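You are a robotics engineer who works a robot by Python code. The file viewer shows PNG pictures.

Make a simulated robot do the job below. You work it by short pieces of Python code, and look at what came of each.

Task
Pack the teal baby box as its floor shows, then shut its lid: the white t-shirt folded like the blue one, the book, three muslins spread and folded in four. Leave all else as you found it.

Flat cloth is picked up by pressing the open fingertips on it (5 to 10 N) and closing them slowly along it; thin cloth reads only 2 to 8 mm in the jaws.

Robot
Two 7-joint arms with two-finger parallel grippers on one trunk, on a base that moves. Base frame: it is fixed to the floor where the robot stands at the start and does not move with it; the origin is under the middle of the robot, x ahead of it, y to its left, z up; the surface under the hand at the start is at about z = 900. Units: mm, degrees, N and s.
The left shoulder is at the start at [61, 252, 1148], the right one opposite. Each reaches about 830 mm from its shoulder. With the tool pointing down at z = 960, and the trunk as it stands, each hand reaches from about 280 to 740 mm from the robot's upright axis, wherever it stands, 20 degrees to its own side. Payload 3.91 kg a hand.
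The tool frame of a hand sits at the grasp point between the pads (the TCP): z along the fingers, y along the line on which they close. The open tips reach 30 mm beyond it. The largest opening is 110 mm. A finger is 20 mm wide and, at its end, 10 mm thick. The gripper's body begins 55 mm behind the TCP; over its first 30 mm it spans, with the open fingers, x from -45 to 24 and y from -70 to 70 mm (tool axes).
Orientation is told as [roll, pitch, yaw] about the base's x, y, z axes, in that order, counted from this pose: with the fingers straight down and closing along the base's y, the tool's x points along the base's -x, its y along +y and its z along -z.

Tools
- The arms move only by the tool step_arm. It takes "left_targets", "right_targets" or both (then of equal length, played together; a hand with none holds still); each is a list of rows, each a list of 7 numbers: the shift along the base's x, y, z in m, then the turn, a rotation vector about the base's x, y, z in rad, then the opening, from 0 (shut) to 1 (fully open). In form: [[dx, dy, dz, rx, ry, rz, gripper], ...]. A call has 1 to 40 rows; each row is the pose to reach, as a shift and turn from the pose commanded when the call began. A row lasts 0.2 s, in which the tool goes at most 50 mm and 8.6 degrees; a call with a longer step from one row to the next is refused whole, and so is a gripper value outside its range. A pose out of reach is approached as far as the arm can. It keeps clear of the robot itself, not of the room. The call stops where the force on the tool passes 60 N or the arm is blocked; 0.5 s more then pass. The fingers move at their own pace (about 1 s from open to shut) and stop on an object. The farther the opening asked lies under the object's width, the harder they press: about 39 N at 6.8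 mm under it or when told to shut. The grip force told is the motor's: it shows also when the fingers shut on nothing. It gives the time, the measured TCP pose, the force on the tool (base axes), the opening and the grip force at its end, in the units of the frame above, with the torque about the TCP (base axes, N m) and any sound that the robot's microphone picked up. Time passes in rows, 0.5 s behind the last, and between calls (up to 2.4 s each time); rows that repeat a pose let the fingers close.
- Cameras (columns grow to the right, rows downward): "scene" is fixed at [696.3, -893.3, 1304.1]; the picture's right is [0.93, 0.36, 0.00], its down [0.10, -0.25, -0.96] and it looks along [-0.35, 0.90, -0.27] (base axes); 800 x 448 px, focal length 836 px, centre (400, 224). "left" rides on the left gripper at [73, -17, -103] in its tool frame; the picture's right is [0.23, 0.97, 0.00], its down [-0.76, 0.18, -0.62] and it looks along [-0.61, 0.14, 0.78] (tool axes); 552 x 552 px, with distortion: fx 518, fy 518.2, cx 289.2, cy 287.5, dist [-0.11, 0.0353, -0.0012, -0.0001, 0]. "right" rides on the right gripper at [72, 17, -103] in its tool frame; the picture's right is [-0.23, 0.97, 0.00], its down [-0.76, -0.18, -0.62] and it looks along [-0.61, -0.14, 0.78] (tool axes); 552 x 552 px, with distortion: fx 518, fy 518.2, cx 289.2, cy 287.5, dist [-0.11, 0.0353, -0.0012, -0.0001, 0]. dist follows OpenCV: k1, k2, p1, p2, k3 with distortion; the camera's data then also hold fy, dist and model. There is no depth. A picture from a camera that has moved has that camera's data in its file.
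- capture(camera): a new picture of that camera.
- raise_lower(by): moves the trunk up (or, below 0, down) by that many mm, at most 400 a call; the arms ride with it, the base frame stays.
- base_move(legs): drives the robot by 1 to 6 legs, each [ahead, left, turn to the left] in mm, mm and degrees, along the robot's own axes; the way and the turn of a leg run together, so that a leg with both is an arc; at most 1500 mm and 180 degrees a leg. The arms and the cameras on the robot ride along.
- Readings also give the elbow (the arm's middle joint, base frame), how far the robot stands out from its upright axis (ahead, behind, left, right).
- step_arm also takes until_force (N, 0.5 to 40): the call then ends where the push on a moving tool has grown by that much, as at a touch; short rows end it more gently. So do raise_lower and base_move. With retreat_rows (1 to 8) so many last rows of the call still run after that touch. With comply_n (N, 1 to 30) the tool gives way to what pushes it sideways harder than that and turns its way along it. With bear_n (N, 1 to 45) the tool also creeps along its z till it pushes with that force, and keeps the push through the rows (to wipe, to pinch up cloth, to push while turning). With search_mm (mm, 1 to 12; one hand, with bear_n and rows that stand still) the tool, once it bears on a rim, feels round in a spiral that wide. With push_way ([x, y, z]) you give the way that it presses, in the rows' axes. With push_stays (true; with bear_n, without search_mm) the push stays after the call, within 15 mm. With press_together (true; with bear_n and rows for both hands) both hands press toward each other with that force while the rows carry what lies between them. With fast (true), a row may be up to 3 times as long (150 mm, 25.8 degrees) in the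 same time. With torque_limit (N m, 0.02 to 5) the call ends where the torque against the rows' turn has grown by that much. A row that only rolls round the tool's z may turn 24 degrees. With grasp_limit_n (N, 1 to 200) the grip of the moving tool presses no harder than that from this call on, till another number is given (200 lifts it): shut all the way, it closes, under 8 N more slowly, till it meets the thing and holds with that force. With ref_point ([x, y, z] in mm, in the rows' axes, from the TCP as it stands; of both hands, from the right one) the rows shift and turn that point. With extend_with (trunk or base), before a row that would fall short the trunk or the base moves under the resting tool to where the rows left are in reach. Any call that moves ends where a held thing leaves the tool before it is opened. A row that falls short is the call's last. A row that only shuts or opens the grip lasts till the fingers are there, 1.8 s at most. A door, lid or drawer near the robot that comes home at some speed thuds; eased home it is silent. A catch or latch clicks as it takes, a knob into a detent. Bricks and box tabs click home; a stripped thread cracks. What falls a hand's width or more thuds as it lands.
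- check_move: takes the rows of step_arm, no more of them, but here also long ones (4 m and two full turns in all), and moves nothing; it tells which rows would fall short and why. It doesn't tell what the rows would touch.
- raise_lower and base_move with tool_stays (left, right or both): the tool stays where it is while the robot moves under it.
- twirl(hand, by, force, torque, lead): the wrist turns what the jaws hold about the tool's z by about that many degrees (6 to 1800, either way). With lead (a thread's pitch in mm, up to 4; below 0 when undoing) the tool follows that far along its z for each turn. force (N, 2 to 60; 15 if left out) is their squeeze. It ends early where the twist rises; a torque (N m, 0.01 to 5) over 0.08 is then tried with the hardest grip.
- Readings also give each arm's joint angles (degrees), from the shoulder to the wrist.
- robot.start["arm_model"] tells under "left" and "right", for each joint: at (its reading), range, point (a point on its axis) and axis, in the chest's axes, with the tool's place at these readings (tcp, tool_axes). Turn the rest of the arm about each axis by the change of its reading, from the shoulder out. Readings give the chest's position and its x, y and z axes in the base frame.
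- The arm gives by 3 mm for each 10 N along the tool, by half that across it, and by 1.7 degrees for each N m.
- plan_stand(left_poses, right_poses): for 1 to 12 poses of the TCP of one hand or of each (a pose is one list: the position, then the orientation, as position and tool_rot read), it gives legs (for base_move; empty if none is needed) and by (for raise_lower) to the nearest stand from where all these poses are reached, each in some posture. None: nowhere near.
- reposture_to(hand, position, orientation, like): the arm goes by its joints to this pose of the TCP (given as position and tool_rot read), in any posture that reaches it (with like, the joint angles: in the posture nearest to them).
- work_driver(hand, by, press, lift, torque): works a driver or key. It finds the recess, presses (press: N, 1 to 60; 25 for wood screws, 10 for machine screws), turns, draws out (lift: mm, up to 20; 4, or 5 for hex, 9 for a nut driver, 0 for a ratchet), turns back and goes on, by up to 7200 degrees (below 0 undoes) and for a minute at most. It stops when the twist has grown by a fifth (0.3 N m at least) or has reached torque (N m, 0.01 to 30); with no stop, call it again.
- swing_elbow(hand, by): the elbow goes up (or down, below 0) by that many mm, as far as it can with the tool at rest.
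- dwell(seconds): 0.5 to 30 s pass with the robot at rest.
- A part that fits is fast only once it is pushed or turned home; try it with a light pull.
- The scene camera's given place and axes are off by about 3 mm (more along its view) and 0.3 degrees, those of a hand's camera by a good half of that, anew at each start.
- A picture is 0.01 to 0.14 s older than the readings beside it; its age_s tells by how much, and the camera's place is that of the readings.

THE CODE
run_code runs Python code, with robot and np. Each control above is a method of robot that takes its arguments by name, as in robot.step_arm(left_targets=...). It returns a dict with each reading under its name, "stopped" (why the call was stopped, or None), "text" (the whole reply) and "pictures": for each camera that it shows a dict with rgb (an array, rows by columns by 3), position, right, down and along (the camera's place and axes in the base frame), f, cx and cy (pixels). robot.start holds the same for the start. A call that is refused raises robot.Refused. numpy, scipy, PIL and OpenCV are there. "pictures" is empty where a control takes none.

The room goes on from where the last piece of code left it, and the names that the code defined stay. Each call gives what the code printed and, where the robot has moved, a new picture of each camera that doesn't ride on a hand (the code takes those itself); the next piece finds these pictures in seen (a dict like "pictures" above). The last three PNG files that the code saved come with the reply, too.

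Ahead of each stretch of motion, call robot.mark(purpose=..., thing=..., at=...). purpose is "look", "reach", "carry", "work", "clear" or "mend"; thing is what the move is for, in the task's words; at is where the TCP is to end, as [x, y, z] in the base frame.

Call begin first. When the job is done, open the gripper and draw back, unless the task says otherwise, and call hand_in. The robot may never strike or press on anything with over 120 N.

Request:
begin()

```text
The code runs in /workdir/runs/start0.
clock: 0.0
left_position: [297.6, -36.1, 1230.9]
left_tool_rot: [0.5, 0.2, -0.3]
left_force: [0.0, 0.0, 0.0]
left_moment: [0.0, 0.0, 0.0]
left_width: 109.9
left_gripper_force: 0.0
left_joint angles: [146.4, 5.1, -70.4, 98.7, -54.9, 104.9, -76.7]
left_elbow: [343.0, 253.0, 1328.0]
right_position: [322.1, -381.4, 1141.7]
right_tool_rot: [0.4, -0.3, -0.1]
right_force: [0.0, 0.0, 0.0]
right_moment: [0.0, 0.0, 0.0]
right_width: 109.9
right_gripper_force: 0.0
right_joint angles: [33.0, 111.4, 17.9, 126.2, -57.6, 96.1, -139.8]
right_elbow: [73.0, -559.0, 1280.9]
trunk travel left (down, up): [-411.0, 103.0]
robot x, y, heading: [1.1, -2.0, 0.2]
stands out: [420.0, 290.0, 320.0, 640.0]
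chest position: [43.2, 0.0, 1157.1]
chest axes: [[0.9012, 0.0, -0.4334], [0.0, 1.0, 0.0], [0.4334, 0.0, 0.9012]]
at 0 s; pictures: scene
```

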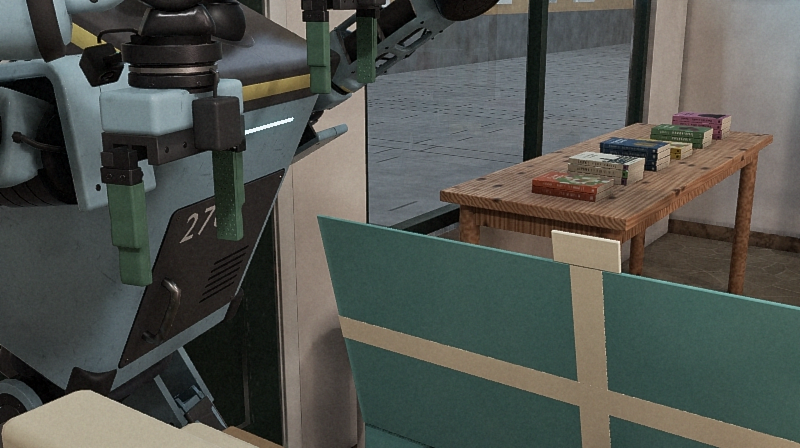

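```python
from PIL import Image
import cv2
print(robot.start.keys())
print(robot.start['arm_model'])
def cap(c, name=None, scale=1):
    r = robot.capture(camera=c)
    p = r['pictures'][c]
    im = Image.fromarray(p['rgb'])
    if scale!=1: im = im.resize((int(im.width*scale), int(im.height*scale)), Image.LANCZOS)
    im.save((name or c)+'.png')
    return p
pl = cap('left', scale=1.5); pr = cap('right', scale=1.5)
for p in (pl,pr): print({k:v for k,v in p.items() if k!='rgb'})
```

```text
dict_keys(['stopped', 'text', 'clock', 'left_position', 'left_tool_rot', 'left_force', 'left_moment', 'left_width', 'left_gripper_force', 'left_joint angles', 'left_elbow', 'right_position', 'right_tool_rot', 'right_force', 'right_moment', 'right_width', 'right_gripper_force', 'right_joint angles', 'right_elbow', 'trunk travel left (down, up)', 'robot x, y, heading', 'stands out', 'chest position', 'chest axes', 'pictures', 'arm_model'])
{'left': {'at': [146.38, 5.05, -70.44, 98.66, -54.91, 104.88, -76.69], 'range': [[-66.0, 170.0], [-23.0, 147.0], [-147.0, 147.0], [2.0, 144.0], [-164.0, 164.0], [-115.0, 115.0], [-172.0, 172.0]], 'point': [[20.0, 182.0, 0.0], [20.0, 252.0, 0.0], [75.1, 260.8, 82.8], [196.6, 253.2, 283.7], [181.1, 159.0, 321.9], [115.6, -37.6, 348.4], [139.3, -37.2, 298.7]], 'axis': [[0.0, -1.0, 0.0], [-0.8328, 0.0, 0.5536], [-0.5515, -0.0881, -0.8295], [0.801, -0.3335, -0.4971], [0.3132, 0.9412, -0.1266], [0.8779, -0.2361, 0.4166], [-0.4305, -0.0081, 0.9026]], 'slides': [False, False, False, False, False, False, False], 'tcp': [197.4, -36.1, 176.9], 'tool_axes': [[-0.9026, 0.006, -0.4305], [0.0019, 0.9999, 0.0099], [0.4305, 0.0081, -0.9026]]}, 'right': {'at': [33.02, 111.36, 17.87, 126.15, -57.6, 96.12, -139.84], 'range': [[-66.0, 170.0], [-23.0, 147.0], [-147.0, 147.0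], [2.0, 144.0], [-164.0, 164.0], [-115.0, 115.0], [-172.0, 172.0]], 'point': [[20.0, -182.0, 0.0], [20.0, -252.0, 0.0], [0.2, -345.0, 30.5], [-26.8, -558.6, 124.4], [42.2, -516.3, 187.7], [175.0, -382.6, 278.0], [199.1, -382.3, 228.5]], 'axis': [[0.0, -1.0, 0.0], [-0.8385, 0.0, -0.545], [-0.1985, -0.9313, 0.3054], [-0.7404, 0.3467, 0.5759], [0.6357, 0.6397, 0.4321], [-0.5812, 0.765, -0.2775], [0.4373, 0.0061, -0.8993]], 'slides': [False, False, False, False, False, False, False], 'tcp': [258.1, -381.5, 107.1], 'tool_axes': [[-0.8993, 0.0011, -0.4373], [-0.0016, 1.0, 0.006], [0.4373, 0.0061, -0.8993]]}}
{'position': array([ 223.4,  -52.8, 1335.2]), 'right': array([-0.2203,  0.9754,  0.0086]), 'down': array([0.7648, 0.1672, 0.6222]), 'along': array([ 0.6055,  0.1437, -0.7828]), 'f': 518.0, 'cx': 289.2, 'cy': 287.5, 'fy': 518.2, 'dist': array([-1.10e-01,  3.53e-02, -1.20e-03, -1.00e-04,  0.00e+00]), 'model': 'radial', 'age_s': 0.02}
{'position': array([ 249.3, -364.4, 1245.4]), 'right': array([0.2292, 0.9734, 0.0068]), 'down': array([ 0.7585, -0.183 ,  0.6254]), 'along': array([ 0.6099, -0.1382, -0.7803]), 'f': 518.0, 'cx': 289.2, 'cy': 287.5, 'fy': 518.2, 'dist': array([-1.10e-01,  3.53e-02, -1.20e-03, -1.00e-04,  0.00e+00]), 'model': 'radial', 'age_s': 0.038}
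at 0 s; pictures: left.png, right.png
```

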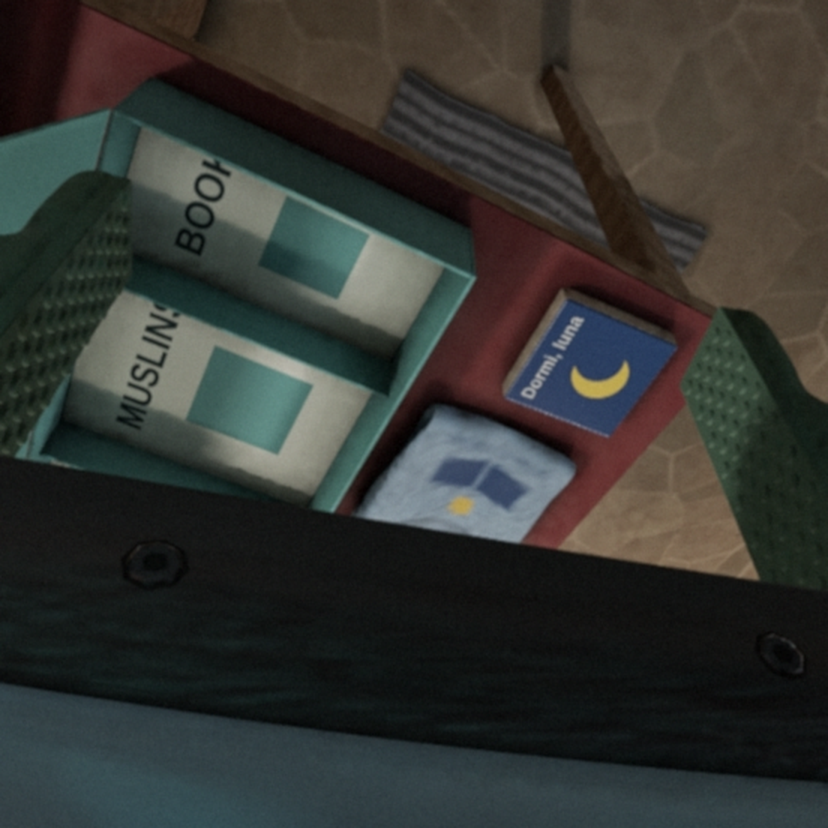

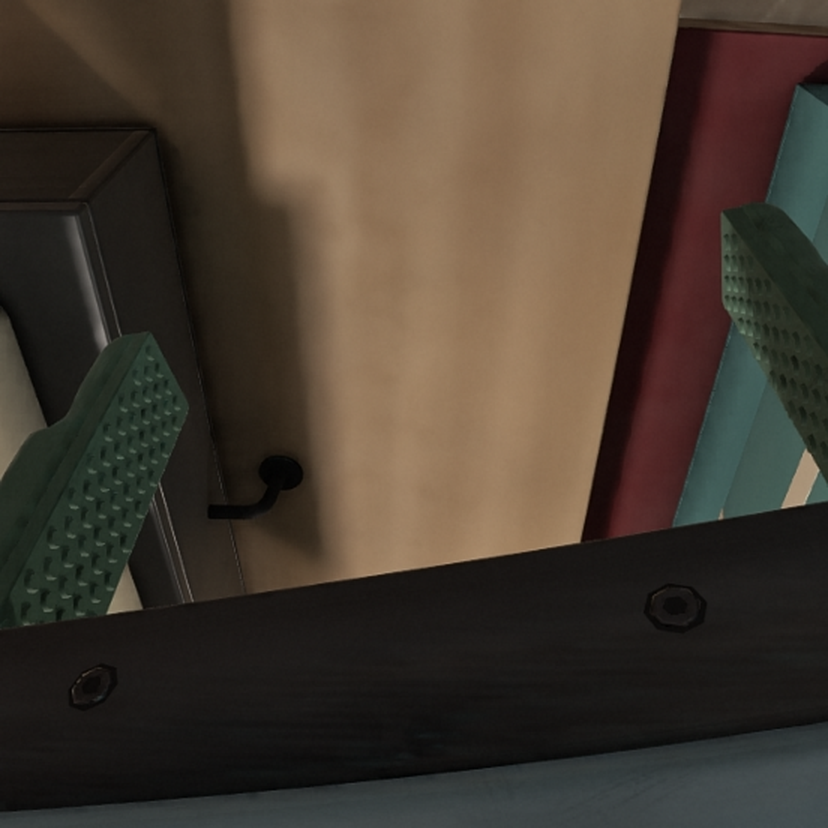

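```python
from scipy.spatial.transform import Rotation as Rot
from PIL import ImageDraw
def KD(p):
    K=np.array([[p['f'],0,p['cx']],[0,p.get('fy',p['f']),p['cy']],[0,0,1.]])
    D=np.array(p.get('dist',np.zeros(5)),float)
    return K,D
def Rc(p): return np.array([p['right'],p['down'],p['along']],float)
def ray(p,u,v):
    K,D=KD(p)
    x=cv2.undistortPoints(np.array([[[u,v]]],float),K,D)[0,0]
    d=Rc(p).T@np.array([x[0],x[1],1.]); return np.array(p['position'],float), d/np.linalg.norm(d)
def hit(p,u,v,z=900,s=1):
    o,d=ray(p,u/s,v/s); return o+d*(z-o[2])/d[2]
def proj(p,P):
    P=np.atleast_2d(np.array(P,float)); K,D=KD(p)
    c=(P-np.array(p['position']))@Rc(p).T
    x=c[:,0]/c[:,2]; y=c[:,1]/c[:,2]; r2=x*x+y*y
    f=1+D[0]*r2+D[1]*r2*r2+D[4]*r2**3
    xd=x*f+2*D[2]*x*y+D[3]*(r2+2*x*x); yd=y*f+D[2]*(r2+2*y*y)+2*D[3]*x*y
    uv=np.stack([K[0,0]*xd+K[0,2],K[1,1]*yd+K[1,2]],1)
    uv[(c[:,2]<=1)|(r2>1.3)]=-1000
    return uv
def tri(obs):
    A=np.zeros((3,3));b=np.zeros(3);rs=[]
    for p,u,v in obs:
        o,d=ray(p,u,v);M=np.eye(3)-np.outer(d,d);A+=M;b+=M@o;rs.append((o,M))
    X=np.linalg.solve(A,b); return X,[round(float(np.linalg.norm(M@(X-o))),1) for o,M in rs]
def ortho(ps,xr,yr,z=900,res=1.0,name='ortho',grid=50,gain=1.0):
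    # picture: up=+x, left=+y
    if isinstance(ps,dict): ps=[ps]
    xs=np.arange(xr[1],xr[0],-res); ys=np.arange(yr[1],yr[0],-res)
    X,Y=np.meshgrid(xs,ys,indexing='ij'); P=np.stack([X.ravel(),Y.ravel(),np.full(X.size,z)],1)
    out=np.zeros(X.shape+(3,),np.uint8)
    for p in ps:
        uv=proj(p,P).astype(np.float32); u=uv[:,0].reshape(X.shape); v=uv[:,1].reshape(X.shape)
        im=cv2.remap(p['rgb'],u,v,cv2.INTER_CUBIC)
        h,w=p['rgb'].shape[:2]
        m=(u>=0)&(u<w-1)&(v>=0)&(v<h-1)
        if w==552: 
            side=p.get('side')
            if side=='left': m&=v<305+ (u)*0.155
            if side=='right': m&=v<415-(u)*0.155
        out[m]=im[m]
    out=np.clip(255*(out/255.)**(1/gain),0,255).astype(np.uint8)
    I=Image.fromarray(out); d=ImageDraw.Draw(I,'RGBA')
    if grid:
        for x in np.arange(np.ceil(xr[0]/grid)*grid,xr[1],grid):
            r=(xr[1]-x)/res; d.line([(0,r),(I.width,r)],fill=(255,255,0,70)); d.text((2,r-11),str(int(x)),fill=(255,255,0,255))
        for y in np.arange(np.ceil(yr[0]/grid)*grid,yr[1],grid):
            c=(yr[1]-y)/res; d.line([(c,0),(c,I.height)],fill=(255,255,0,70)); d.text((c+2,2),str(int(y)),fill=(255,255,0,255))
    I.save(name+'.png'); return out
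def cap(c, name=None, scale=1.5, gain=1.3, save=True):
    r = robot.capture(camera=c)
    p = r['pictures'][c]; p['side']=c
    if save: show(p,name or c,scale,gain)
    return p
def show(p,name,scale=1.5,gain=1.3):
    a=np.clip(255*(p['rgb']/255.)**(1/gain),0,255).astype(np.uint8)
    im = Image.fromarray(a)
    if scale!=1: im = im.resize((int(im.width*scale), int(im.height*scale)), Image.LANCZOS)
    im.save(name+'.png')
pl['side']='left'; pr['side']='right'
pl0,pr0=pl,pr
ps0=robot.start['pictures']['scene']
_=ortho([pr,pl],(100,900),(-700,500),res=1.2,gain=1.4)
```

```text
at 0 s; pictures: ortho.png
```

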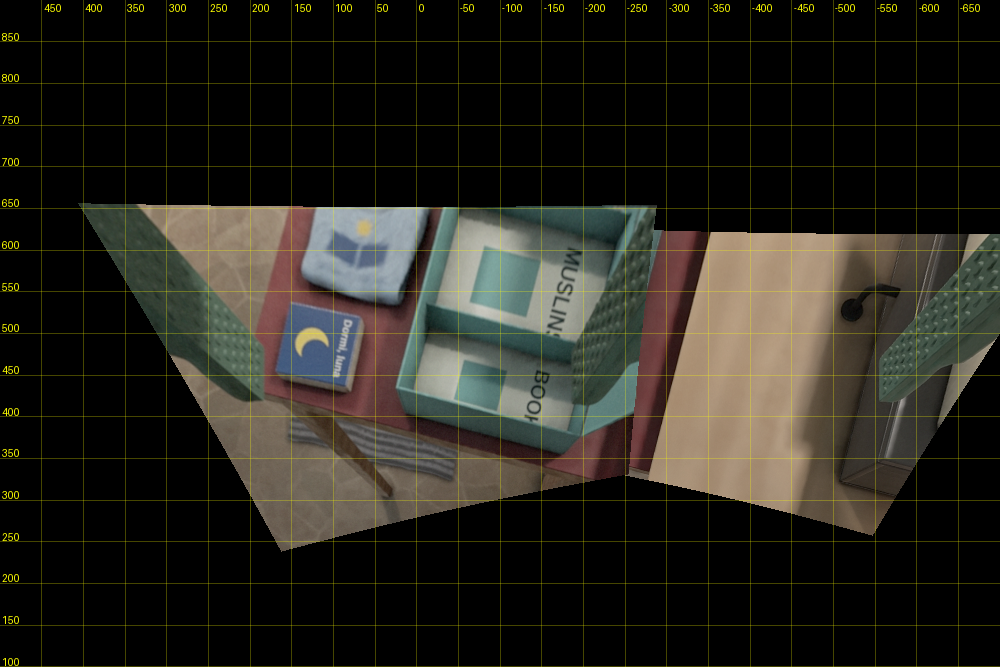

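```python
R0=np.diag([-1.,1,-1])
S=dict(robot.start)
def upd(r):
    global S
    for k,v in r.items():
        if k not in('pictures',): S[k]=v
    return r
def RM(rpy): return Rot.from_euler('xyz',rpy,degrees=True).as_matrix()@R0
def RPY(M): return Rot.from_matrix(M@R0.T).as_euler('xyz',degrees=True)
def pose(h): return np.array(S[h+'_position'],float), RM(S[h+'_tool_rot'])
G={'left':1.0,'right':1.0}
def brief(r):
    print('t',r.get('clock'),'stopped:',r.get('stopped'))
    for h in('left','right'):
        print(' ',h,r.get(h+'_position'),r.get(h+'_tool_rot'),'F',r.get(h+'_force'),'w',r.get(h+'_width'),'gf',r.get(h+'_gripper_force'),'J',r.get(h+'_joint angles'))
def toM(o):
    o=np.array(o,float); return o if o.shape==(3,3) else RM(o)
def mkrows(h,wps,step=45,ang=8,n=None,start=None):
    # wps: list of (pos, ori or None, grip or None[, nrows])
    p0,M0=start if start is not None else pose(h)
    p,M,g=p0,M0,G[h]; rows=[]
    for w in wps:
        q=p if w[0] is None else np.array(w[0],float); N=M if (len(w)<2 or w[1] is None) else toM(w[1]); g2=g if (len(w)<3 or w[2] is None) else w[2]
        rv=Rot.from_matrix(N@M.T).as_rotvec()
        k=max(1,int(np.ceil(np.linalg.norm(q-p)/step)),int(np.ceil(np.degrees(np.linalg.norm(rv))/ang)))
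        if len(w)>3 and w[3]: k=max(k,w[3])
        for i in range(1,k+1):
            t=i/k; Mi=Rot.from_rotvec(rv*t).as_matrix()@M
            rows.append(list((p+(q-p)*t-p0)/1000)+list(Rot.from_matrix(Mi@M0.T).as_rotvec())+[float(g+(g2-g)*t)])
        p,M,g=q,N,g2
    return [[float(x) for x in r] for r in rows]
def pad(a,n): return a+[a[-1]]*(n-len(a))
def go(left=None,right=None,step=45,ang=8,quiet=False,**kw):
    a={}
    L=mkrows('left',left,step,ang) if left else None; R=mkrows('right',right,step,ang) if right else None
    n=max(len(L or []),len(R or []))
    if L: a['left_targets']=pad(L,n)
    if R: a['right_targets']=pad(R,n)
    r=upd(robot.step_arm(**a,**kw))
    if L: G['left']=L[-1][6]
    if R: G['right']=R[-1][6]
    if not quiet: brief(r)
    return r
def chk(left=None,right=None):
    a={}
    L=mkrows('left',left,200,30) if left else None; R=mkrows('right',right,200,30) if right else None
    n=max(len(L or []),len(R or []))
    if L: a['left_targets']=pad(L,n)
    if R: a['right_targets']=pad(R,n)
    print(robot.check_move(**a)['text'])
chk(left=[([400,80,1380],[0,-24,0])])
```

```text
left hand would fall short: row 1, 2 (row 1: the arm would meet the robot's body; short by 72.0 mm and 8.0 degrees; the last pose is in reach with the trunk moved by 50.0 mm; with extend_with the robot looks for a place from which the rows are in reach)
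at 0 s; pictures: scene
```

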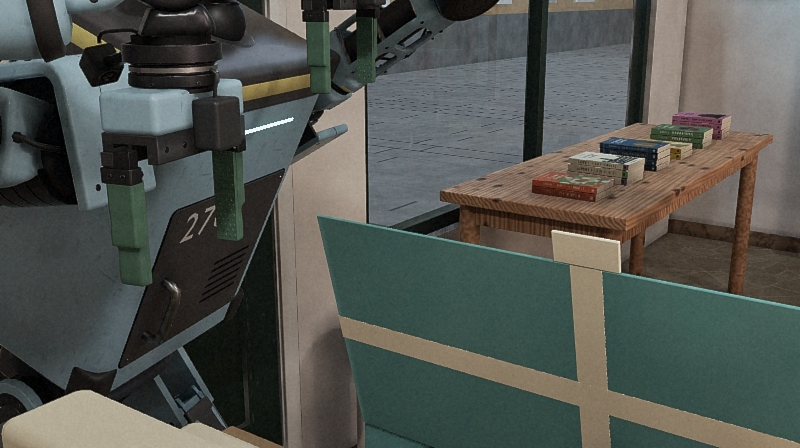

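```python
for t in [([480,100,1300],[0,-24,0]),([520,120,1330],[0,-24,0]),([550,150,1350],[0,-20,0]),([500,200,1300],[0,-20,0]),([560,100,1300],[0,-20,-10])]:
    print(t); chk(left=[t])
```

```text
([480, 100, 1300], [0, -24, 0])
every row is in reach
([520, 120, 1330], [0, -24, 0])
every row is in reach
([550, 150, 1350], [0, -20, 0])
every row is in reach
([500, 200, 1300], [0, -20, 0])
every row is in reach
([560, 100, 1300], [0, -20, -10])
every row is in reach
at 0 s; pictures: scene
```

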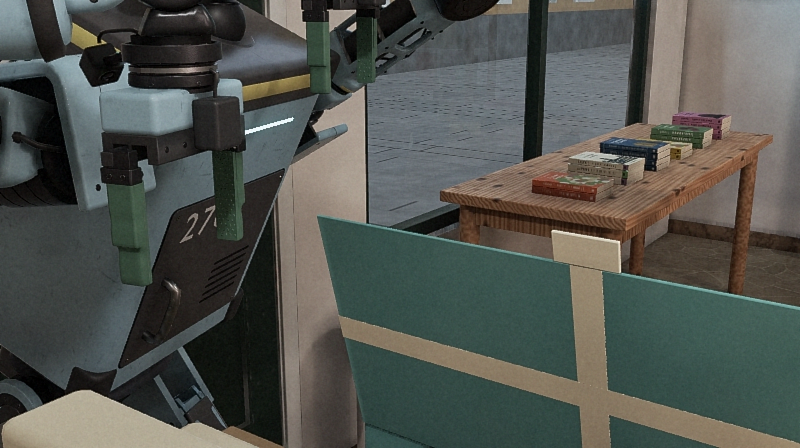

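```python
robot.mark(purpose='look',thing='table with the white t-shirt and muslins',at=[530,100,1350])
r=go(left=[([530,100,1350],[0,-24,-22])])
pl1=cap('left')
_=ortho([pl0,pl1],(300,1900),(-900,600),res=1.6,gain=1.4,grid=100)
```

```text
t 2.0 stopped: None
  left [530.4, 99.7, 1350.0] [0.1, -24.0, -21.9] F [-0.1, -0.1, -0.1] w 109.9 gf 0.1 J [150.1, 19.3, -74.2, 69.5, -80.4, 105.4, -145.8]
  right [321.9, -381.6, 1141.7] [0.4, -0.3, -0.1] F [0.2, -0.2, 0.0] w 109.9 gf 0.0 J [32.9, 111.3, 17.8, 126.2, -57.7, 96.0, -139.8]
at 2 s; pictures: scene, left.png, ortho.png
```

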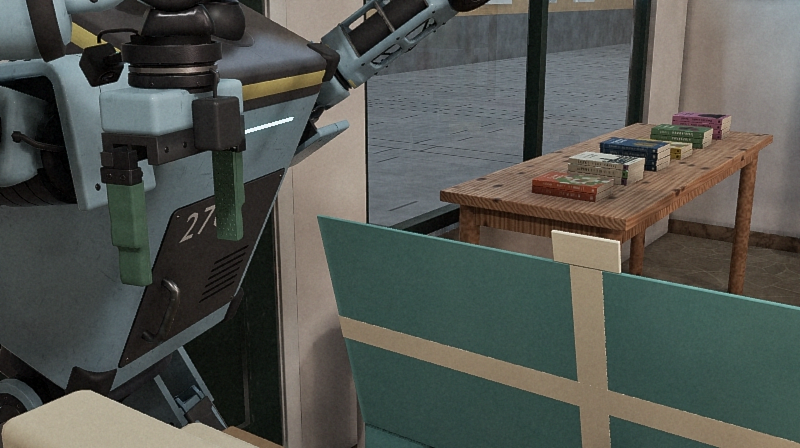

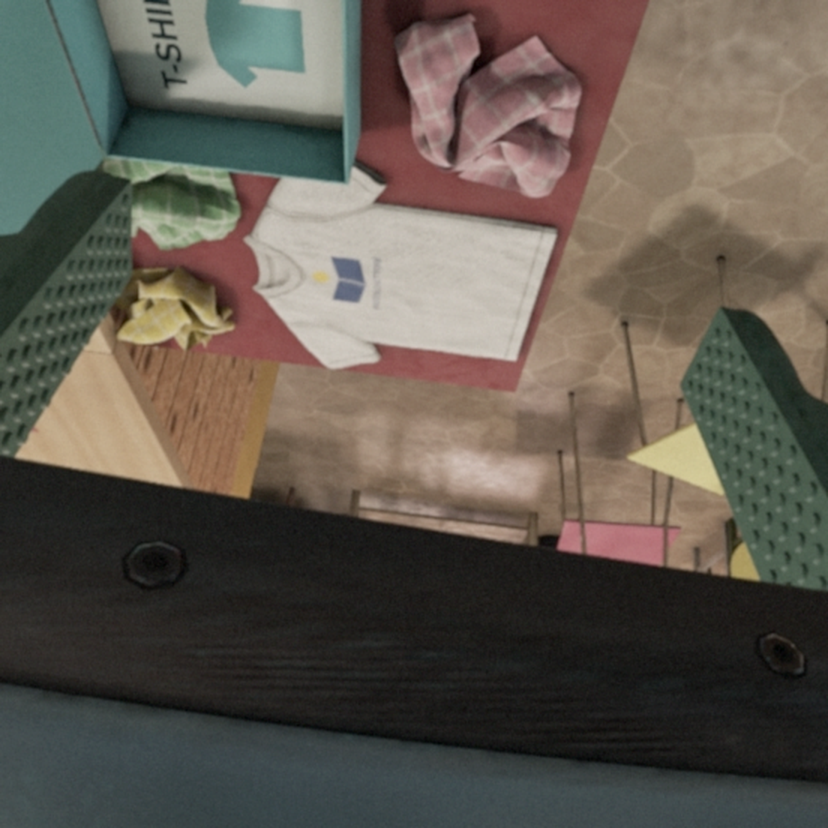

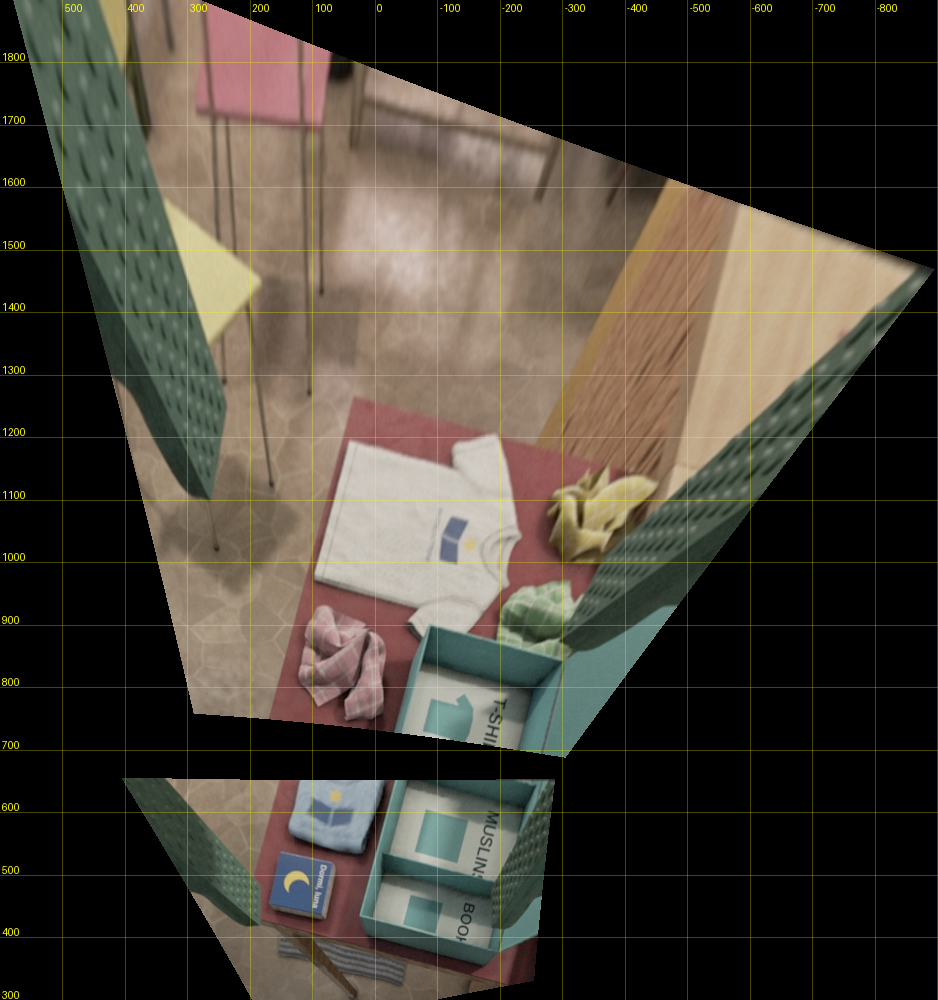

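```python
print(pl1['position'])
for z in (850,820,790,760):
    A=[hit(pl0,*uv,z=z,s=1.5) for uv in [(683,403),(560,545)]]
    B=[hit(pl1,*uv,z=z,s=1.5) for uv in [(648,2),(517,390)]]
    d=(B[1]-B[0])[:2]; d/=np.linalg.norm(d); n=np.array([-d[1],d[0]])
    print(z,np.degrees(np.arctan2(d[1],d[0])),[round(float((a-B[0])[:2]@n),1) for a in A],np.round(B,0))
_=ortho([pr0,pl0,pl1],(300,1500),(-700,500),z=815,res=1.2,gain=1.4,grid=100)
```

```text
[ 421.7  124.9 1415.9]
850 -14.495383833848818 [-18.7, -17.6] [[ 783.  175.  850.]
 [1345.   30.  850.]]
820 -14.495383833848821 [-4.9, -3.8] [[ 803.  178.  820.]
 [1394.   25.  820.]]
790 -14.495383833848818 [8.9, 10.0] [[ 822.  180.  790.]
 [1443.   20.  790.]]
760 -14.495383833848816 [22.7, 23.9] [[ 841.  183.  760.]
 [1492.   15.  760.]]
at 2 s; pictures: ortho.png
```

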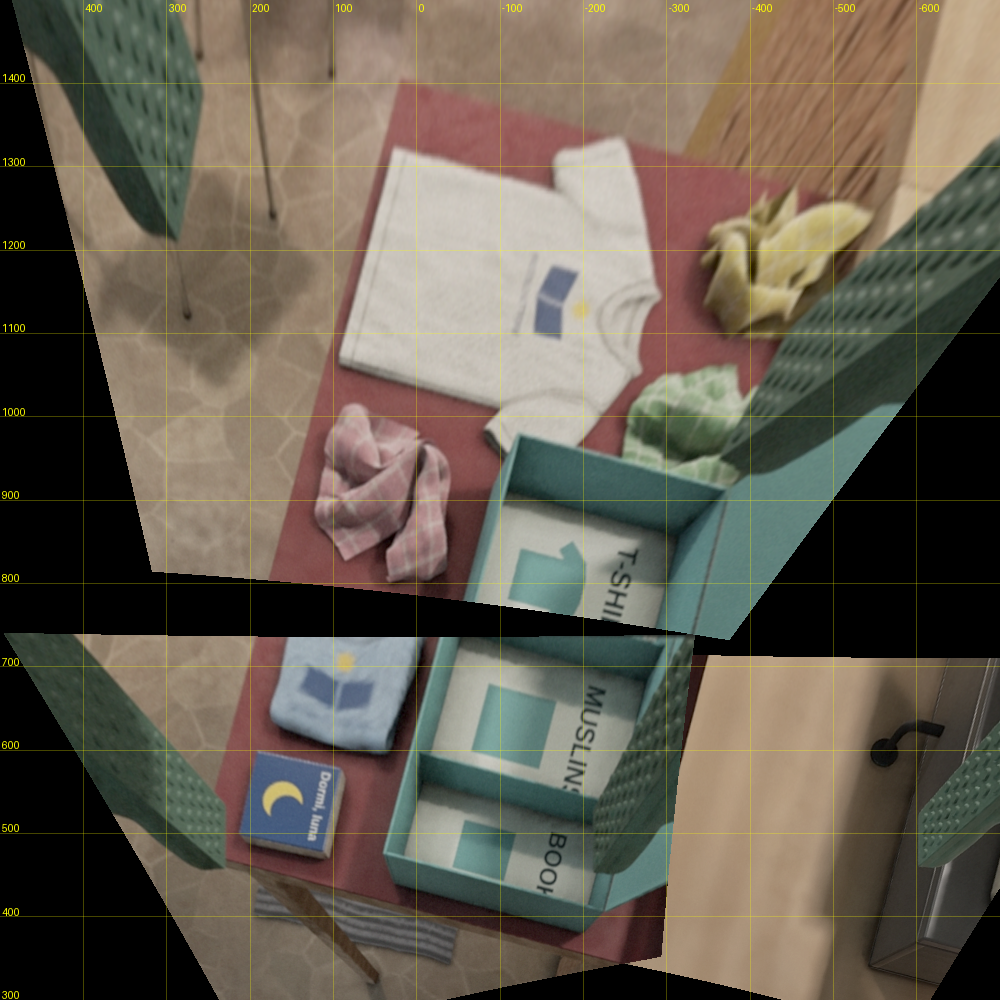

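```python
for z in (750,600,450):
    print(z,[np.round(hit(ps0,*uv,z=z)[:2]) for uv in [(440,191),(625,222),(772,134),(641,123)]])
print([np.round(hit(ps0,*uv,z=0)[:2]) for uv in [(670,232),(800,258),(735,295),(385,228),(460,218)]])
for t in [([480,330,1380],[0,-15,45]),([450,350,1350],[0,-15,60])]:
    print(t); chk(left=[t])
```

```text
750 [array([ -46., 1328.]), array([ 490., 1178.]), array([ 879., 2753.]), array([ 358., 2862.])]
600 [array([-247., 1929.]), array([ 434., 1739.]), array([ 928., 3741.]), array([ 266., 3878.])]
450 [array([-448., 2530.]), array([ 378., 2299.]), array([ 977., 4728.]), array([ 175., 4895.])]
[array([ 471., 3857.]), array([1120., 3601.]), array([ 815., 2908.]), array([-1050.,  3352.]), array([-717., 3716.])]
([480, 330, 1380], [0, -15, 45])
left hand would fall short: row 3 (row 3: joint 1, 6 at its end (1 is at the shoulder); short by 40.0 mm and 11.0 degrees; another posture of the arm reaches the last pose; with extend_with the robot looks for a place from which the rows are in reach)
([450, 350, 1350], [0, -15, 60])
left hand would fall short: row 3 (row 3: joint 1, 6 at its end (1 is at the shoulder); short by 59.0 mm and 19.0 degrees; another posture of the arm reaches the last pose; with extend_with the robot looks for a place from which the rows are in reach)
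at 2 s; pictures: scene
```

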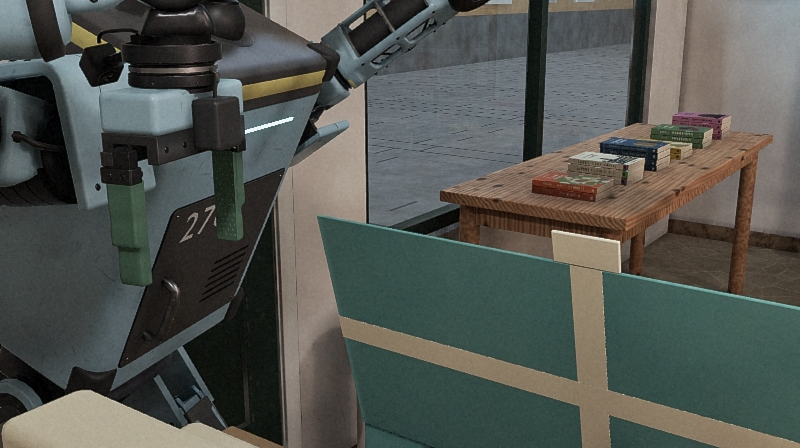

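```python
for t in [([250,560,1300],[0,5,0]),([350,500,1300],[0,8,0]),([350,450,1250],[10,8,0]),([400,400,1300],[15,10,-10])]:
    print(t); chk(left=[t])
_=ortho([pl0,pl1],(0,2600),(-900,1300),z=0,res=2.6,gain=1.5,grid=200)
```

```text
([250, 560, 1300], [0, 5, 0])
left hand would fall short: row 2, 3 (row 2: joint 1, 6 at its end (1 is at the shoulder); short by 102.0 mm and 7.0 degrees; another posture of the arm reaches the last pose; with extend_with the robot looks for a place from which the rows are in reach)
([350, 500, 1300], [0, 8, 0])
left hand would fall short: row 2, 3 (row 2: joint 1, 6 at its end (1 is at the shoulder); short by 45.0 mm and 4.0 degrees; another posture of the arm reaches the last pose; with extend_with the robot looks for a place from which the rows are in reach)
([350, 450, 1250], [10, 8, 0])
left hand would fall short: row 2, 3 (row 2: joint 1, 6 at its end (1 is at the shoulder); short by 12.0 mm and 1.0 degrees; another posture of the arm reaches the last pose; with extend_with the robot looks for a place from which the rows are in reach)
([400, 400, 1300], [15, 10, -10])
left hand would fall short: row 2 (row 2: joint 1, 6 at its end (1 is at the shoulder); short by 128.0 mm and 16.0 degrees; another posture of the arm reaches the last pose; with extend_with the robot looks for a place from which the rows are in reach)
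at 2 s; pictures: scene, ortho.png
```

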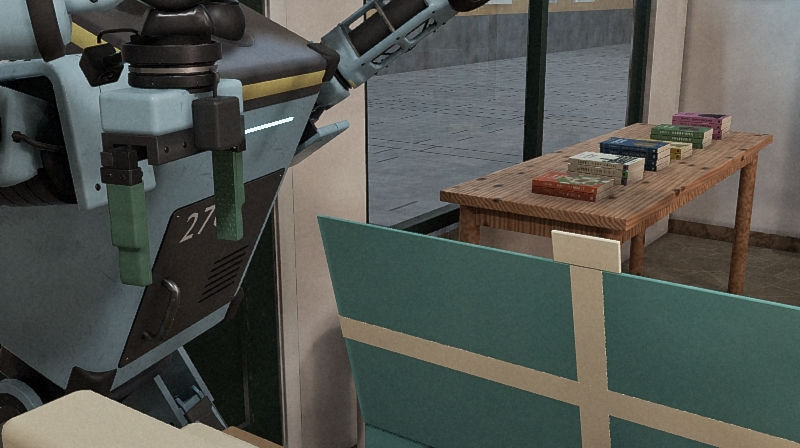

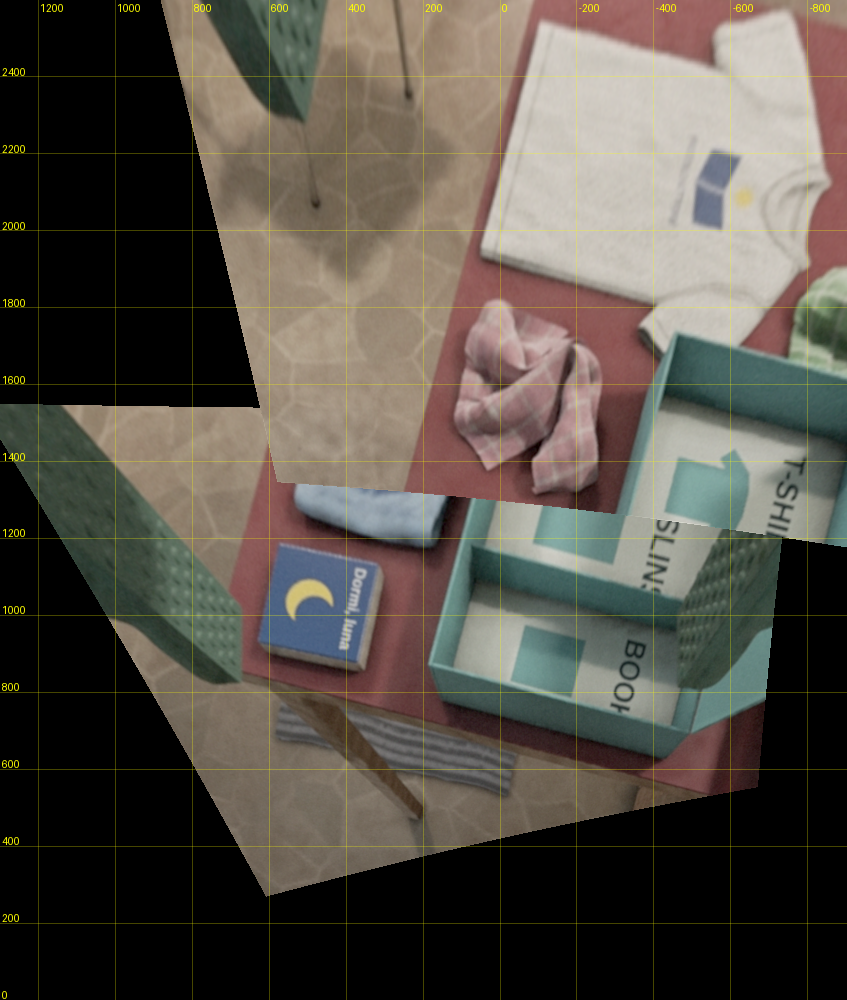

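```python
from scipy.optimize import least_squares
AM=robot.start['arm_model']
def fk(h,q,full=False):
    m=AM[h]; R=np.eye(3); t=np.zeros(3); pts=[]
    for i in range(7):
        a=np.array(m['axis'][i]); a=a/np.linalg.norm(a); p=np.array(m['point'][i])
        Ri=Rot.from_rotvec(a*np.radians(q[i]-m['at'][i])).as_matrix()
        pts.append(R@p+t)
        t=R@(p-Ri@p)+t; R=R@Ri
    P=R@np.array(m['tcp'])+t; M=R@np.array(m['tool_axes']).T
    return (P,M,pts) if full else (P,M)
def chest(): return np.array(S['chest position']),np.array(S['chest axes']).T
def fkb(h,q,ch=None):
    c,C=ch or chest(); P,M,pts=fk(h,q,True); return c+C@P,C@M,[c+C@x for x in pts]
for h in('left','right'):
    P,M,pts=fkb(h,S[h+'_joint angles']); print(h,P.round(1),RPY(M).round(1),pts[3].round(),S[h+'_elbow'])
def iks(h,P,M,ch=None,n=30,seed=0):
    rg=np.array(AM[h]['range']); rs=np.random.RandomState(seed); out=[]
    mid=rg.mean(1); half=(rg[:,1]-rg[:,0])/2
    def f(q):
        p,m,_=fkb(h,q,ch)
        return np.r_[p-P,Rot.from_matrix(m@M.T).as_rotvec()*300,((q-mid)/half)**3*0.8]
    for i in range(n):
        s=least_squares(f,rg[:,0]+rs.rand(7)*(rg[:,1]-rg[:,0]),bounds=(rg[:,0],rg[:,1]),max_nfev=60)
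        if np.linalg.norm(s.fun[:6])<2 and not any(np.abs(s.x-o).max()<12 for o in out): out.append(s.x)
    return out
for t in [([330,480,1200],[0,0,0]),([400,400,1200],[0,0,10])]:
    print(t)
    for q in iks('left',np.array(t[0]),RM(t[1]),n=12): print(q.round(),fkb('left',q)[2][3].round())
```

```text
left [ 530.1   99.2 1350.4] [  0.1 -24.  -21.9] [ 323.  335. 1339.] [322.9, 335.2, 1339.0]
right [ 321.9 -381.5 1141.6] [ 0.4 -0.3 -0.1] [  73. -559. 1281.] [73.0, -559.0, 1280.9]
([330, 480, 1200], [0, 0, 0])
[  44.  119.    3.  108.  -56.  102. -163.] [  38.  543. 1311.]
[152. -19.  85. 108.  51.  95.  88.] [ 319.  175. 1346.]
[ 44. 123.  -1. 107. 126. -98.  14.] [  31.  530. 1331.]
[ 140.  -16.   71.  107. -121. -105. -100.] [ 355.  188. 1294.]
([400, 400, 1200], [0, 0, 10])
[ 160.   69. -101.  104.  -66.  115. -131.] [ 171.  551. 1249.]
[  15.  123.   31.  104.  -54.   97. -141.] [ 122.  523. 1334.]
[ 15. 123.  30. 104. 126. -97.  38.] [ 121.  521. 1338.]
at 2 s; pictures: none, as the robot has not moved
```

```python
tgt=np.array([340,470,1230.]); o=[5,0,5]
qs=iks('left',tgt,RM(o),n=12); print([q.round() for q in qs])
robot.mark(purpose='look',thing='floor in front of the table',at=list(tgt))
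r=upd(robot.reposture_to(hand='left',position=list(tgt),orientation=o,like=[30,120,15,108,-55,100,-150])); brief(r); print(r['stands out'])
pl2=cap('left')
_=ortho([pl2],(200,2000),(-400,1600),z=0,res=2.2,gain=1.5,grid=200)
```

```text
[array([  37.,  123.,   11.,  105.,  -56.,  103., -157.]), array([152., -22.,  82., 105.,  50.,  96.,  96.]), array([  38.,  126.,    8.,  105.,  126., -101.,   21.]), array([ 138.,  -18.,   64.,  105., -121., -108.,  -94.])]
Traceback (most recent call last):
  File "code10", line 5, in <module>
    r=upd(robot.reposture_to(hand='left',position=list(tgt),orientation=o,like=[30,120,15,108,-55,100,-150])); brief(r); print(r['stands out'])
          ~~~~~~~~~~~~~~~~~~^^^^^^^^^^^^^^^^^^^^^^^^^^^^^^^^^^^^^^^^^^^^^^^^^^^^^^^^^^^^^^^^^^^^^^^^^^^^^^^^
Refused: it found no way there; nothing moved
at 2 s; pictures: scene
```

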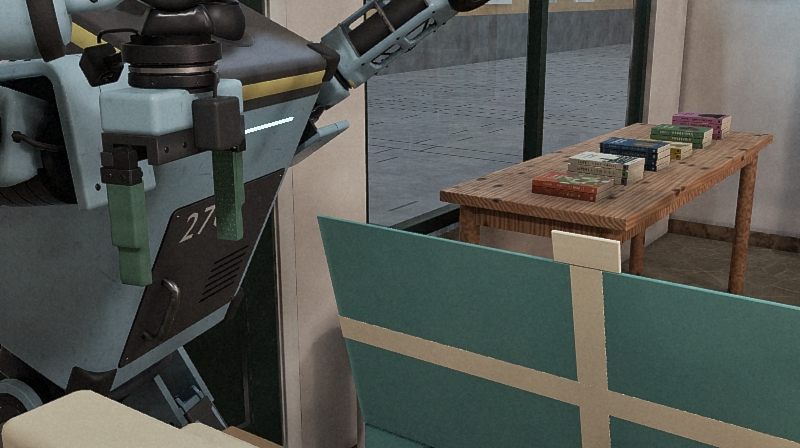

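```python
def selfmotion(h,P,M,q0,ch=None,js=(2,),vals=None):
    rg=np.array(AM[h]['range']); res=[]
    for sgn in (1,-1):
        q=np.array(q0,float)
        for k in range(0,16):
            tg=q0[2]+sgn*k*12
            def f(q):
                p,m,_=fkb(h,q,ch); return np.r_[p-P,Rot.from_matrix(m@M.T).as_rotvec()*300,(q[2]-tg)]
            s=least_squares(f,np.clip(q,rg[:,0]+.01,rg[:,1]-.01),bounds=(rg[:,0],rg[:,1]),max_nfev=60); q=s.x
            if np.linalg.norm(s.fun)>2: break
            res.append(q.copy())
    res.sort(key=lambda q:q[2]); return res
for P in ([500,150,850],[350,150,850],[700,100,850]):
    qs=iks('left',np.array(P),RM([0,0,0]),n=10); print(P,[q.round() for q in qs])
    qs=[q for q in qs if q[5]>0 and q[4]<0]
    if qs:
        for q in selfmotion('left',np.array(P),RM([0,0,0]),qs[0]): print('   ',q.round(),fkb('left',q)[2][3].round())
qa=np.array(S['left_joint angles']); qb=np.array([37,123,11,105,-56,103,-157])
for t in np.linspace(0,1,6): print(fkb('left',qa+(qb-qa)*t)[0].round())
```

```text
[500, 150, 850] [array([ 108.,   34.,  -99.,   98.,  -98.,   78., -114.]), array([100.,  34., -88.,  98.,  76., -85.,  65.]), array([ -66.,  147.,   73.,   99.,  -94.,   73., -113.]), array([  90.,   33.,  -75.,   98., -111.,   94., -118.])]
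    [ 140.   14. -147.   98.  -63.   41. -121.] [ 368.  317. 1264.]
    [ 134.   22. -135.   98.  -75.   51. -116.] [ 368.  358. 1227.]
    [ 126.   28. -123.   98.  -84.   61. -114.] [ 365.  386. 1187.]
    [ 117.   32. -111.   98.  -92.   70. -113.] [ 359.  403. 1147.]
    [ 108.   34.  -99.   98.  -98.   78. -114.] [ 351.  412. 1108.]
    [ 108.   34.  -99.   98.  -98.   78. -114.] [ 351.  412. 1108.]
    [  99.   34.  -87.   98. -104.   86. -116.] [ 342.  414. 1069.]
    [  91.   33.  -75.   98. -111.   94. -118.] [ 331.  408. 1031.]
    [  82.   30.  -63.   98. -118.  101. -121.] [319. 396. 993.]
    [  74.   25.  -51.   98. -127.  109. -127.] [304. 373. 955.]
[350, 150, 850] [array([  99.,   43.,  -95.,  130., -109.,   86.,  -91.]), array([-55., 145.,  57., 130.,  78., -64.,  95.]), array([ 112.,   41., -108.,  130., -106.,   76.,  -88.]), array([ 92.,  43., -86., 130.,  68., -91.,  87.]), array([ -54.,  145.,   56.,  130., -102.,   63.,  -85.])]
    [ 142.   21. -143.  130.  -97.   42.  -81.] [ 354.  357. 1269.]
    [ 132.   31. -131.  130. -100.   57.  -83.] [ 350.  405. 1214.]
    [ 121.   37. -119.  130. -103.   68.  -86.] [ 341.  433. 1163.]
    [ 110.   41. -107.  130. -106.   77.  -89.] [ 329.  448. 1116.]
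    [  99.   43.  -95.  130. -109.   86.  -91.] [ 315.  455. 1073.]
    [  99.   43.  -95.  130. -109.   86.  -91.] [ 315.  455. 1073.]
    [  88.   42.  -83.  130. -113.   94.  -94.] [ 299.  454. 1031.]
    [  77.   40.  -71.  130. -117.  102.  -98.] [280. 446. 989.]
    [  67.   36.  -59.  130. -122.  111. -103.] [258. 429. 946.]
[700, 100, 850] []
[ 530.   99. 1350.]
[ 554.  237. 1258.]
[ 515.  384. 1176.]
[ 428.  493. 1149.]
[ 355.  524. 1185.]
[ 341.  468. 1228.]
at 2 s; pictures: none, as the robot has not moved
```

```python
def view(h,P,o,z=0):
    M=toM(o); s=-1 if h=='left' else 1
    p=dict(pl0 if h=='left' else pr0); Pm,Mm=np.array(robot.start[h+'_position']),RM(robot.start[h+'_tool_rot'])
    T=M@Mm.T
    q=dict(p); q['position']=np.array(P)+T@(p['position']-Pm)
    for k in('right','down','along'): q[k]=T@p[k]
    pts=[(0,0),(551,0),(551,385),(0,303)] if h=='left' else [(0,0),(551,0),(551,333),(0,418)]
    return q,[tuple(int(a) for a in hit(q,u,v,z)[:2]) for u,v in pts]
for t in [([400,450,1100],[25,15,0]),([400,400,1100],[20,20,10]),([400,450,1050],[20,15,20]),([450,400,1100],[10,10,40]),([430,430,1080],[0,5,60])]:
    print(t,view('left',*t)[1]); chk(left=[t])
```

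```text
([400, 450, 1100], [25, 15, 0]) [(308, 386), (92, 1904), (1738, 2716), (945, 326)]
every row is in reach
([400, 400, 1100], [20, 20, 10]) [(244, 210), (-229, 1566), (1014, 2290), (868, 279)]
every row is in reach
([400, 450, 1050], [20, 15, 20]) [(370, 275), (-284, 1447), (776, 2515), (967, 445)]
every row is in reach
([450, 400, 1100], [10, 10, 40]) [(691, 138), (-265, 909), (246, 2144), (1256, 565)]
every row is in reach
([430, 430, 1080], [0, 5, 60]) [(986, 259), (-120, 601), (-92, 1769), (1430, 929)]
every row is in reach
at 2 s; pictures: scene
```

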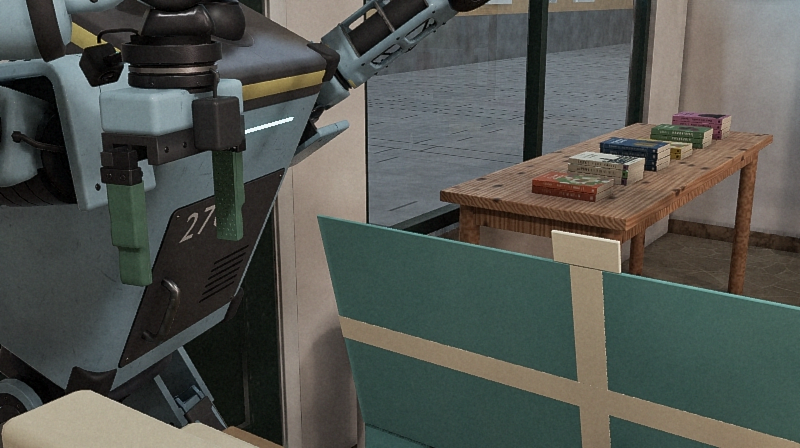

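```python
robot.mark(purpose='look',thing='blue t-shirt and the floor in front of the table',at=[430,400,1100])
r=go(left=[([530,130,1150],[0,0,-10])])
pl2=cap('left','l2')
r=go(left=[([430,400,1100],[10,12,40])])
pl3=cap('left','l3')
_=ortho([pl3],(-500,1500),(0,2000),z=0,res=2.2,gain=1.5,grid=200)
print(r['stands out'])
```

```text
t 3.5 stopped: None
  left [529.4, 129.9, 1149.5] [0.0, -0.3, -10.2] F [-0.4, 0.0, 0.3] w 109.9 gf 0.2 J [136.8, 26.0, -88.3, 82.9, -72.4, 102.8, -131.0]
  right [322.1, -381.4, 1142.0] [0.4, -0.3, -0.1] F [0.3, -0.1, 0.5] w 109.9 gf 0.1 J [33.1, 111.4, 17.9, 126.1, -57.6, 96.2, -139.8]
t 5.6 stopped: None
  left [430.3, 399.9, 1100.7] [9.8, 12.5, 39.9] F [0.2, -0.4, -0.1] w 109.9 gf 0.1 J [142.4, 64.8, -101.8, 97.7, -67.5, 113.7, -105.3]
  right [322.3, -381.9, 1141.6] [0.4, -0.3, -0.1] F [0.3, -0.2, 0.1] w 109.9 gf 0.0 J [33.0, 111.3, 17.8, 126.2, -57.7, 96.1, -139.8]
[540.0, 290.0, 610.0, 640.0]
at 6 s; pictures: scene, l2.png, l3.png, ortho.png
```

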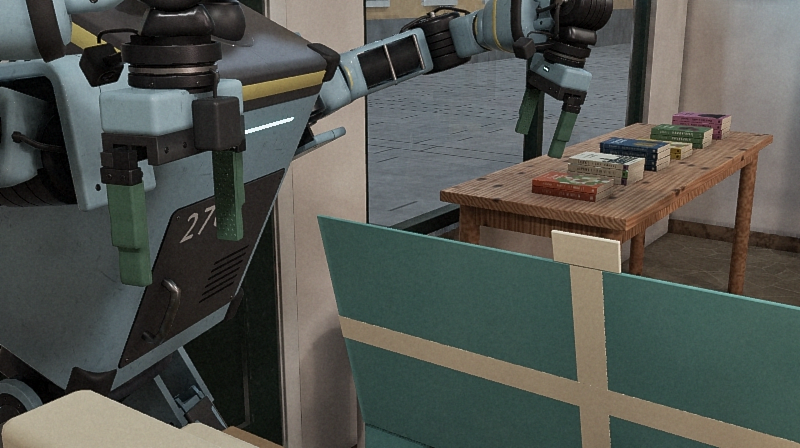

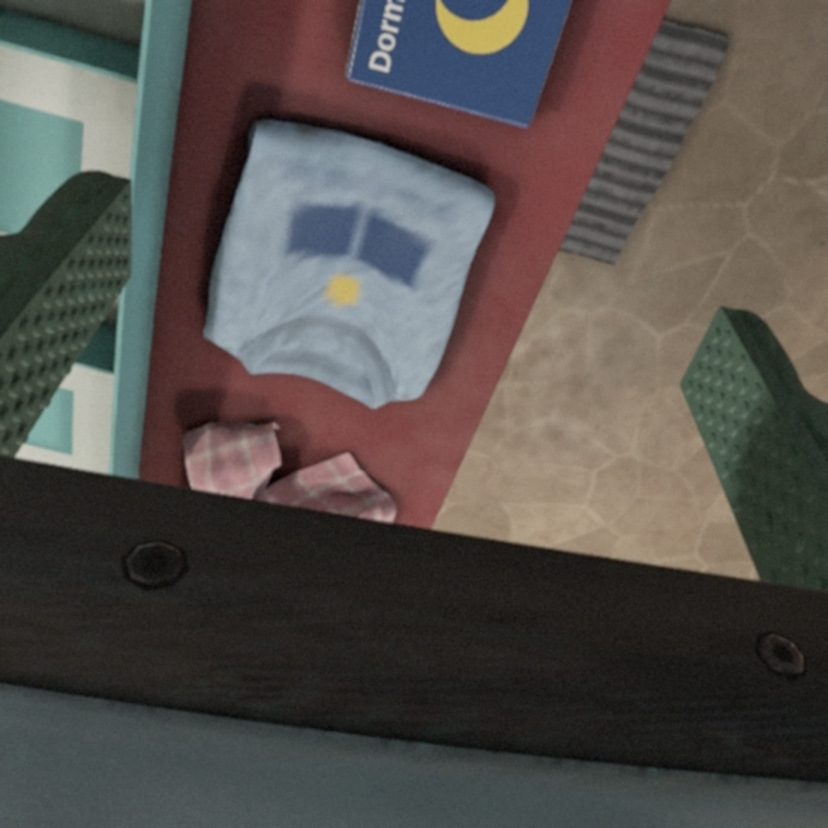

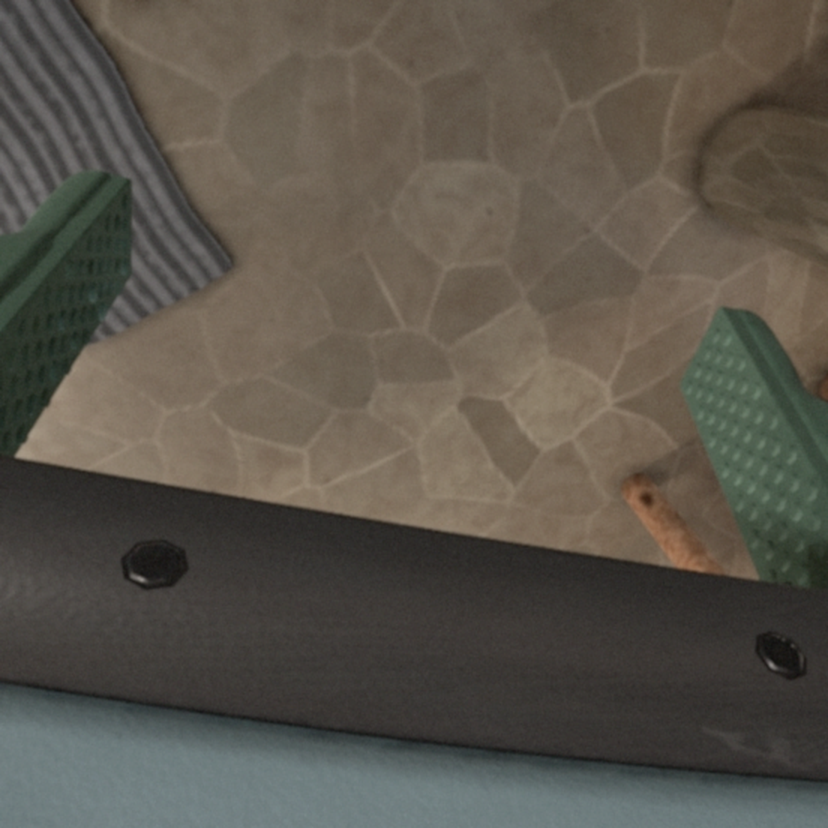

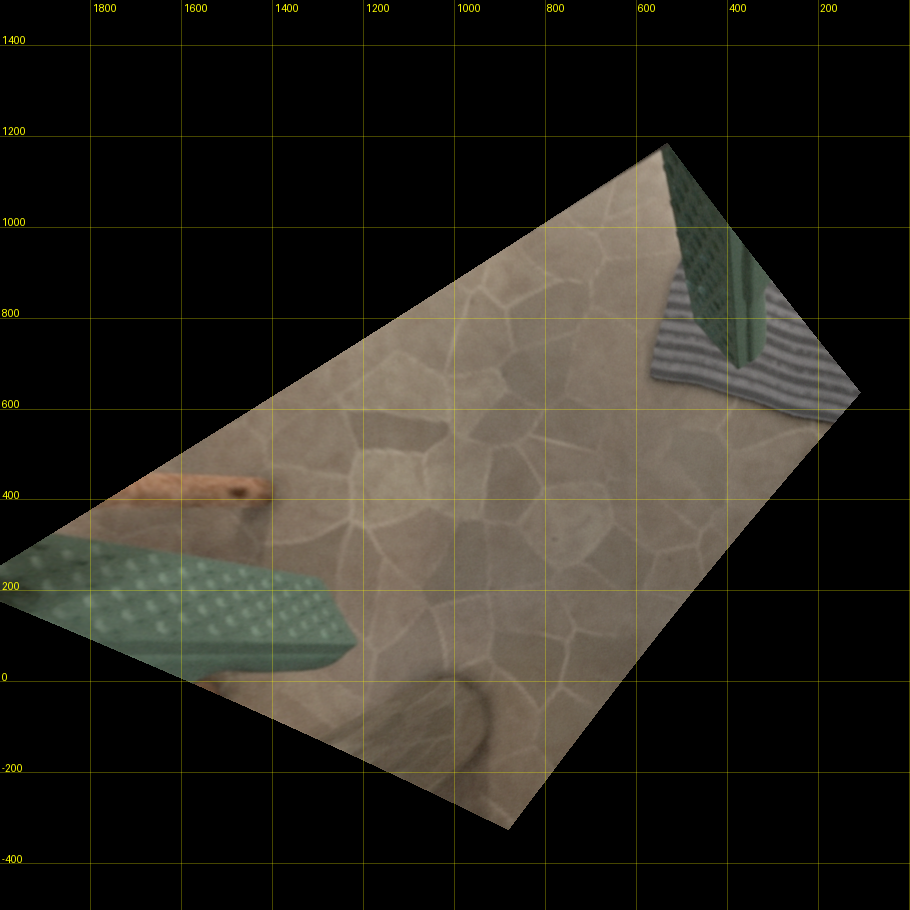

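```python
X,e=tri([(pl0,610/1.5,436/1.5),(pl2,527/1.5,126/1.5)]); print('book corner',X.round(1),e)
X,e=tri([(pl0,460/1.5,506/1.5),(pl2,342/1.5,290/1.5)]); print('sun',X.round(1),e)
X,e=tri([(pl1,537/1.5,37/1.5),(pl2,349/1.5,453/1.5)]); print('pink corner',X.round(1),e)
_=ortho([pl2],(500,900),(-100,300),z=828,res=0.5,gain=1.3,grid=50,name='blue')
qa=np.array(S['right_joint angles'])
for P in ([380,-300,1200],[420,-250,1200],[450,-200,1200],[420,-300,1180]):
    for qb in iks('right',np.array(P),RM([0,0,0]),n=14):
        if qb[0]>90 and qb[2]<0 and qb[5]>0:
            path=np.array([fkb('right',qa+(qb-qa)*t)[0] for t in np.linspace(0,1,9)])
            print(P,qb.round(),'minz',path[:,2].min().round(),path[4].round())
```

```text
book corner [576.8 180.4 843.7] [1.2, 1.2]
sun [682.9  81.  838.3] [2.4, 2.4]
pink corner [824.3  85.5 821.8] [2.5, 2.5]
[380, -300, 1200] [ 148.   60.  -84.  113.  -60.  114. -120.] minz 1126.0 [ 342. -381. 1127.]
[420, -250, 1200] [ 148.   50.  -88.  106.  -61.  109. -119.] minz 1119.0 [ 369. -365. 1120.]
[450, -200, 1200] [ 148.   41.  -90.   99.  -62.  106. -117.] minz 1113.0 [ 392. -349. 1115.]
[420, -300, 1180] [ 146.   58.  -88.  108.  -65.  110. -125.] minz 1114.0 [ 360. -386. 1114.]
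at 6 s; pictures: blue.png
```

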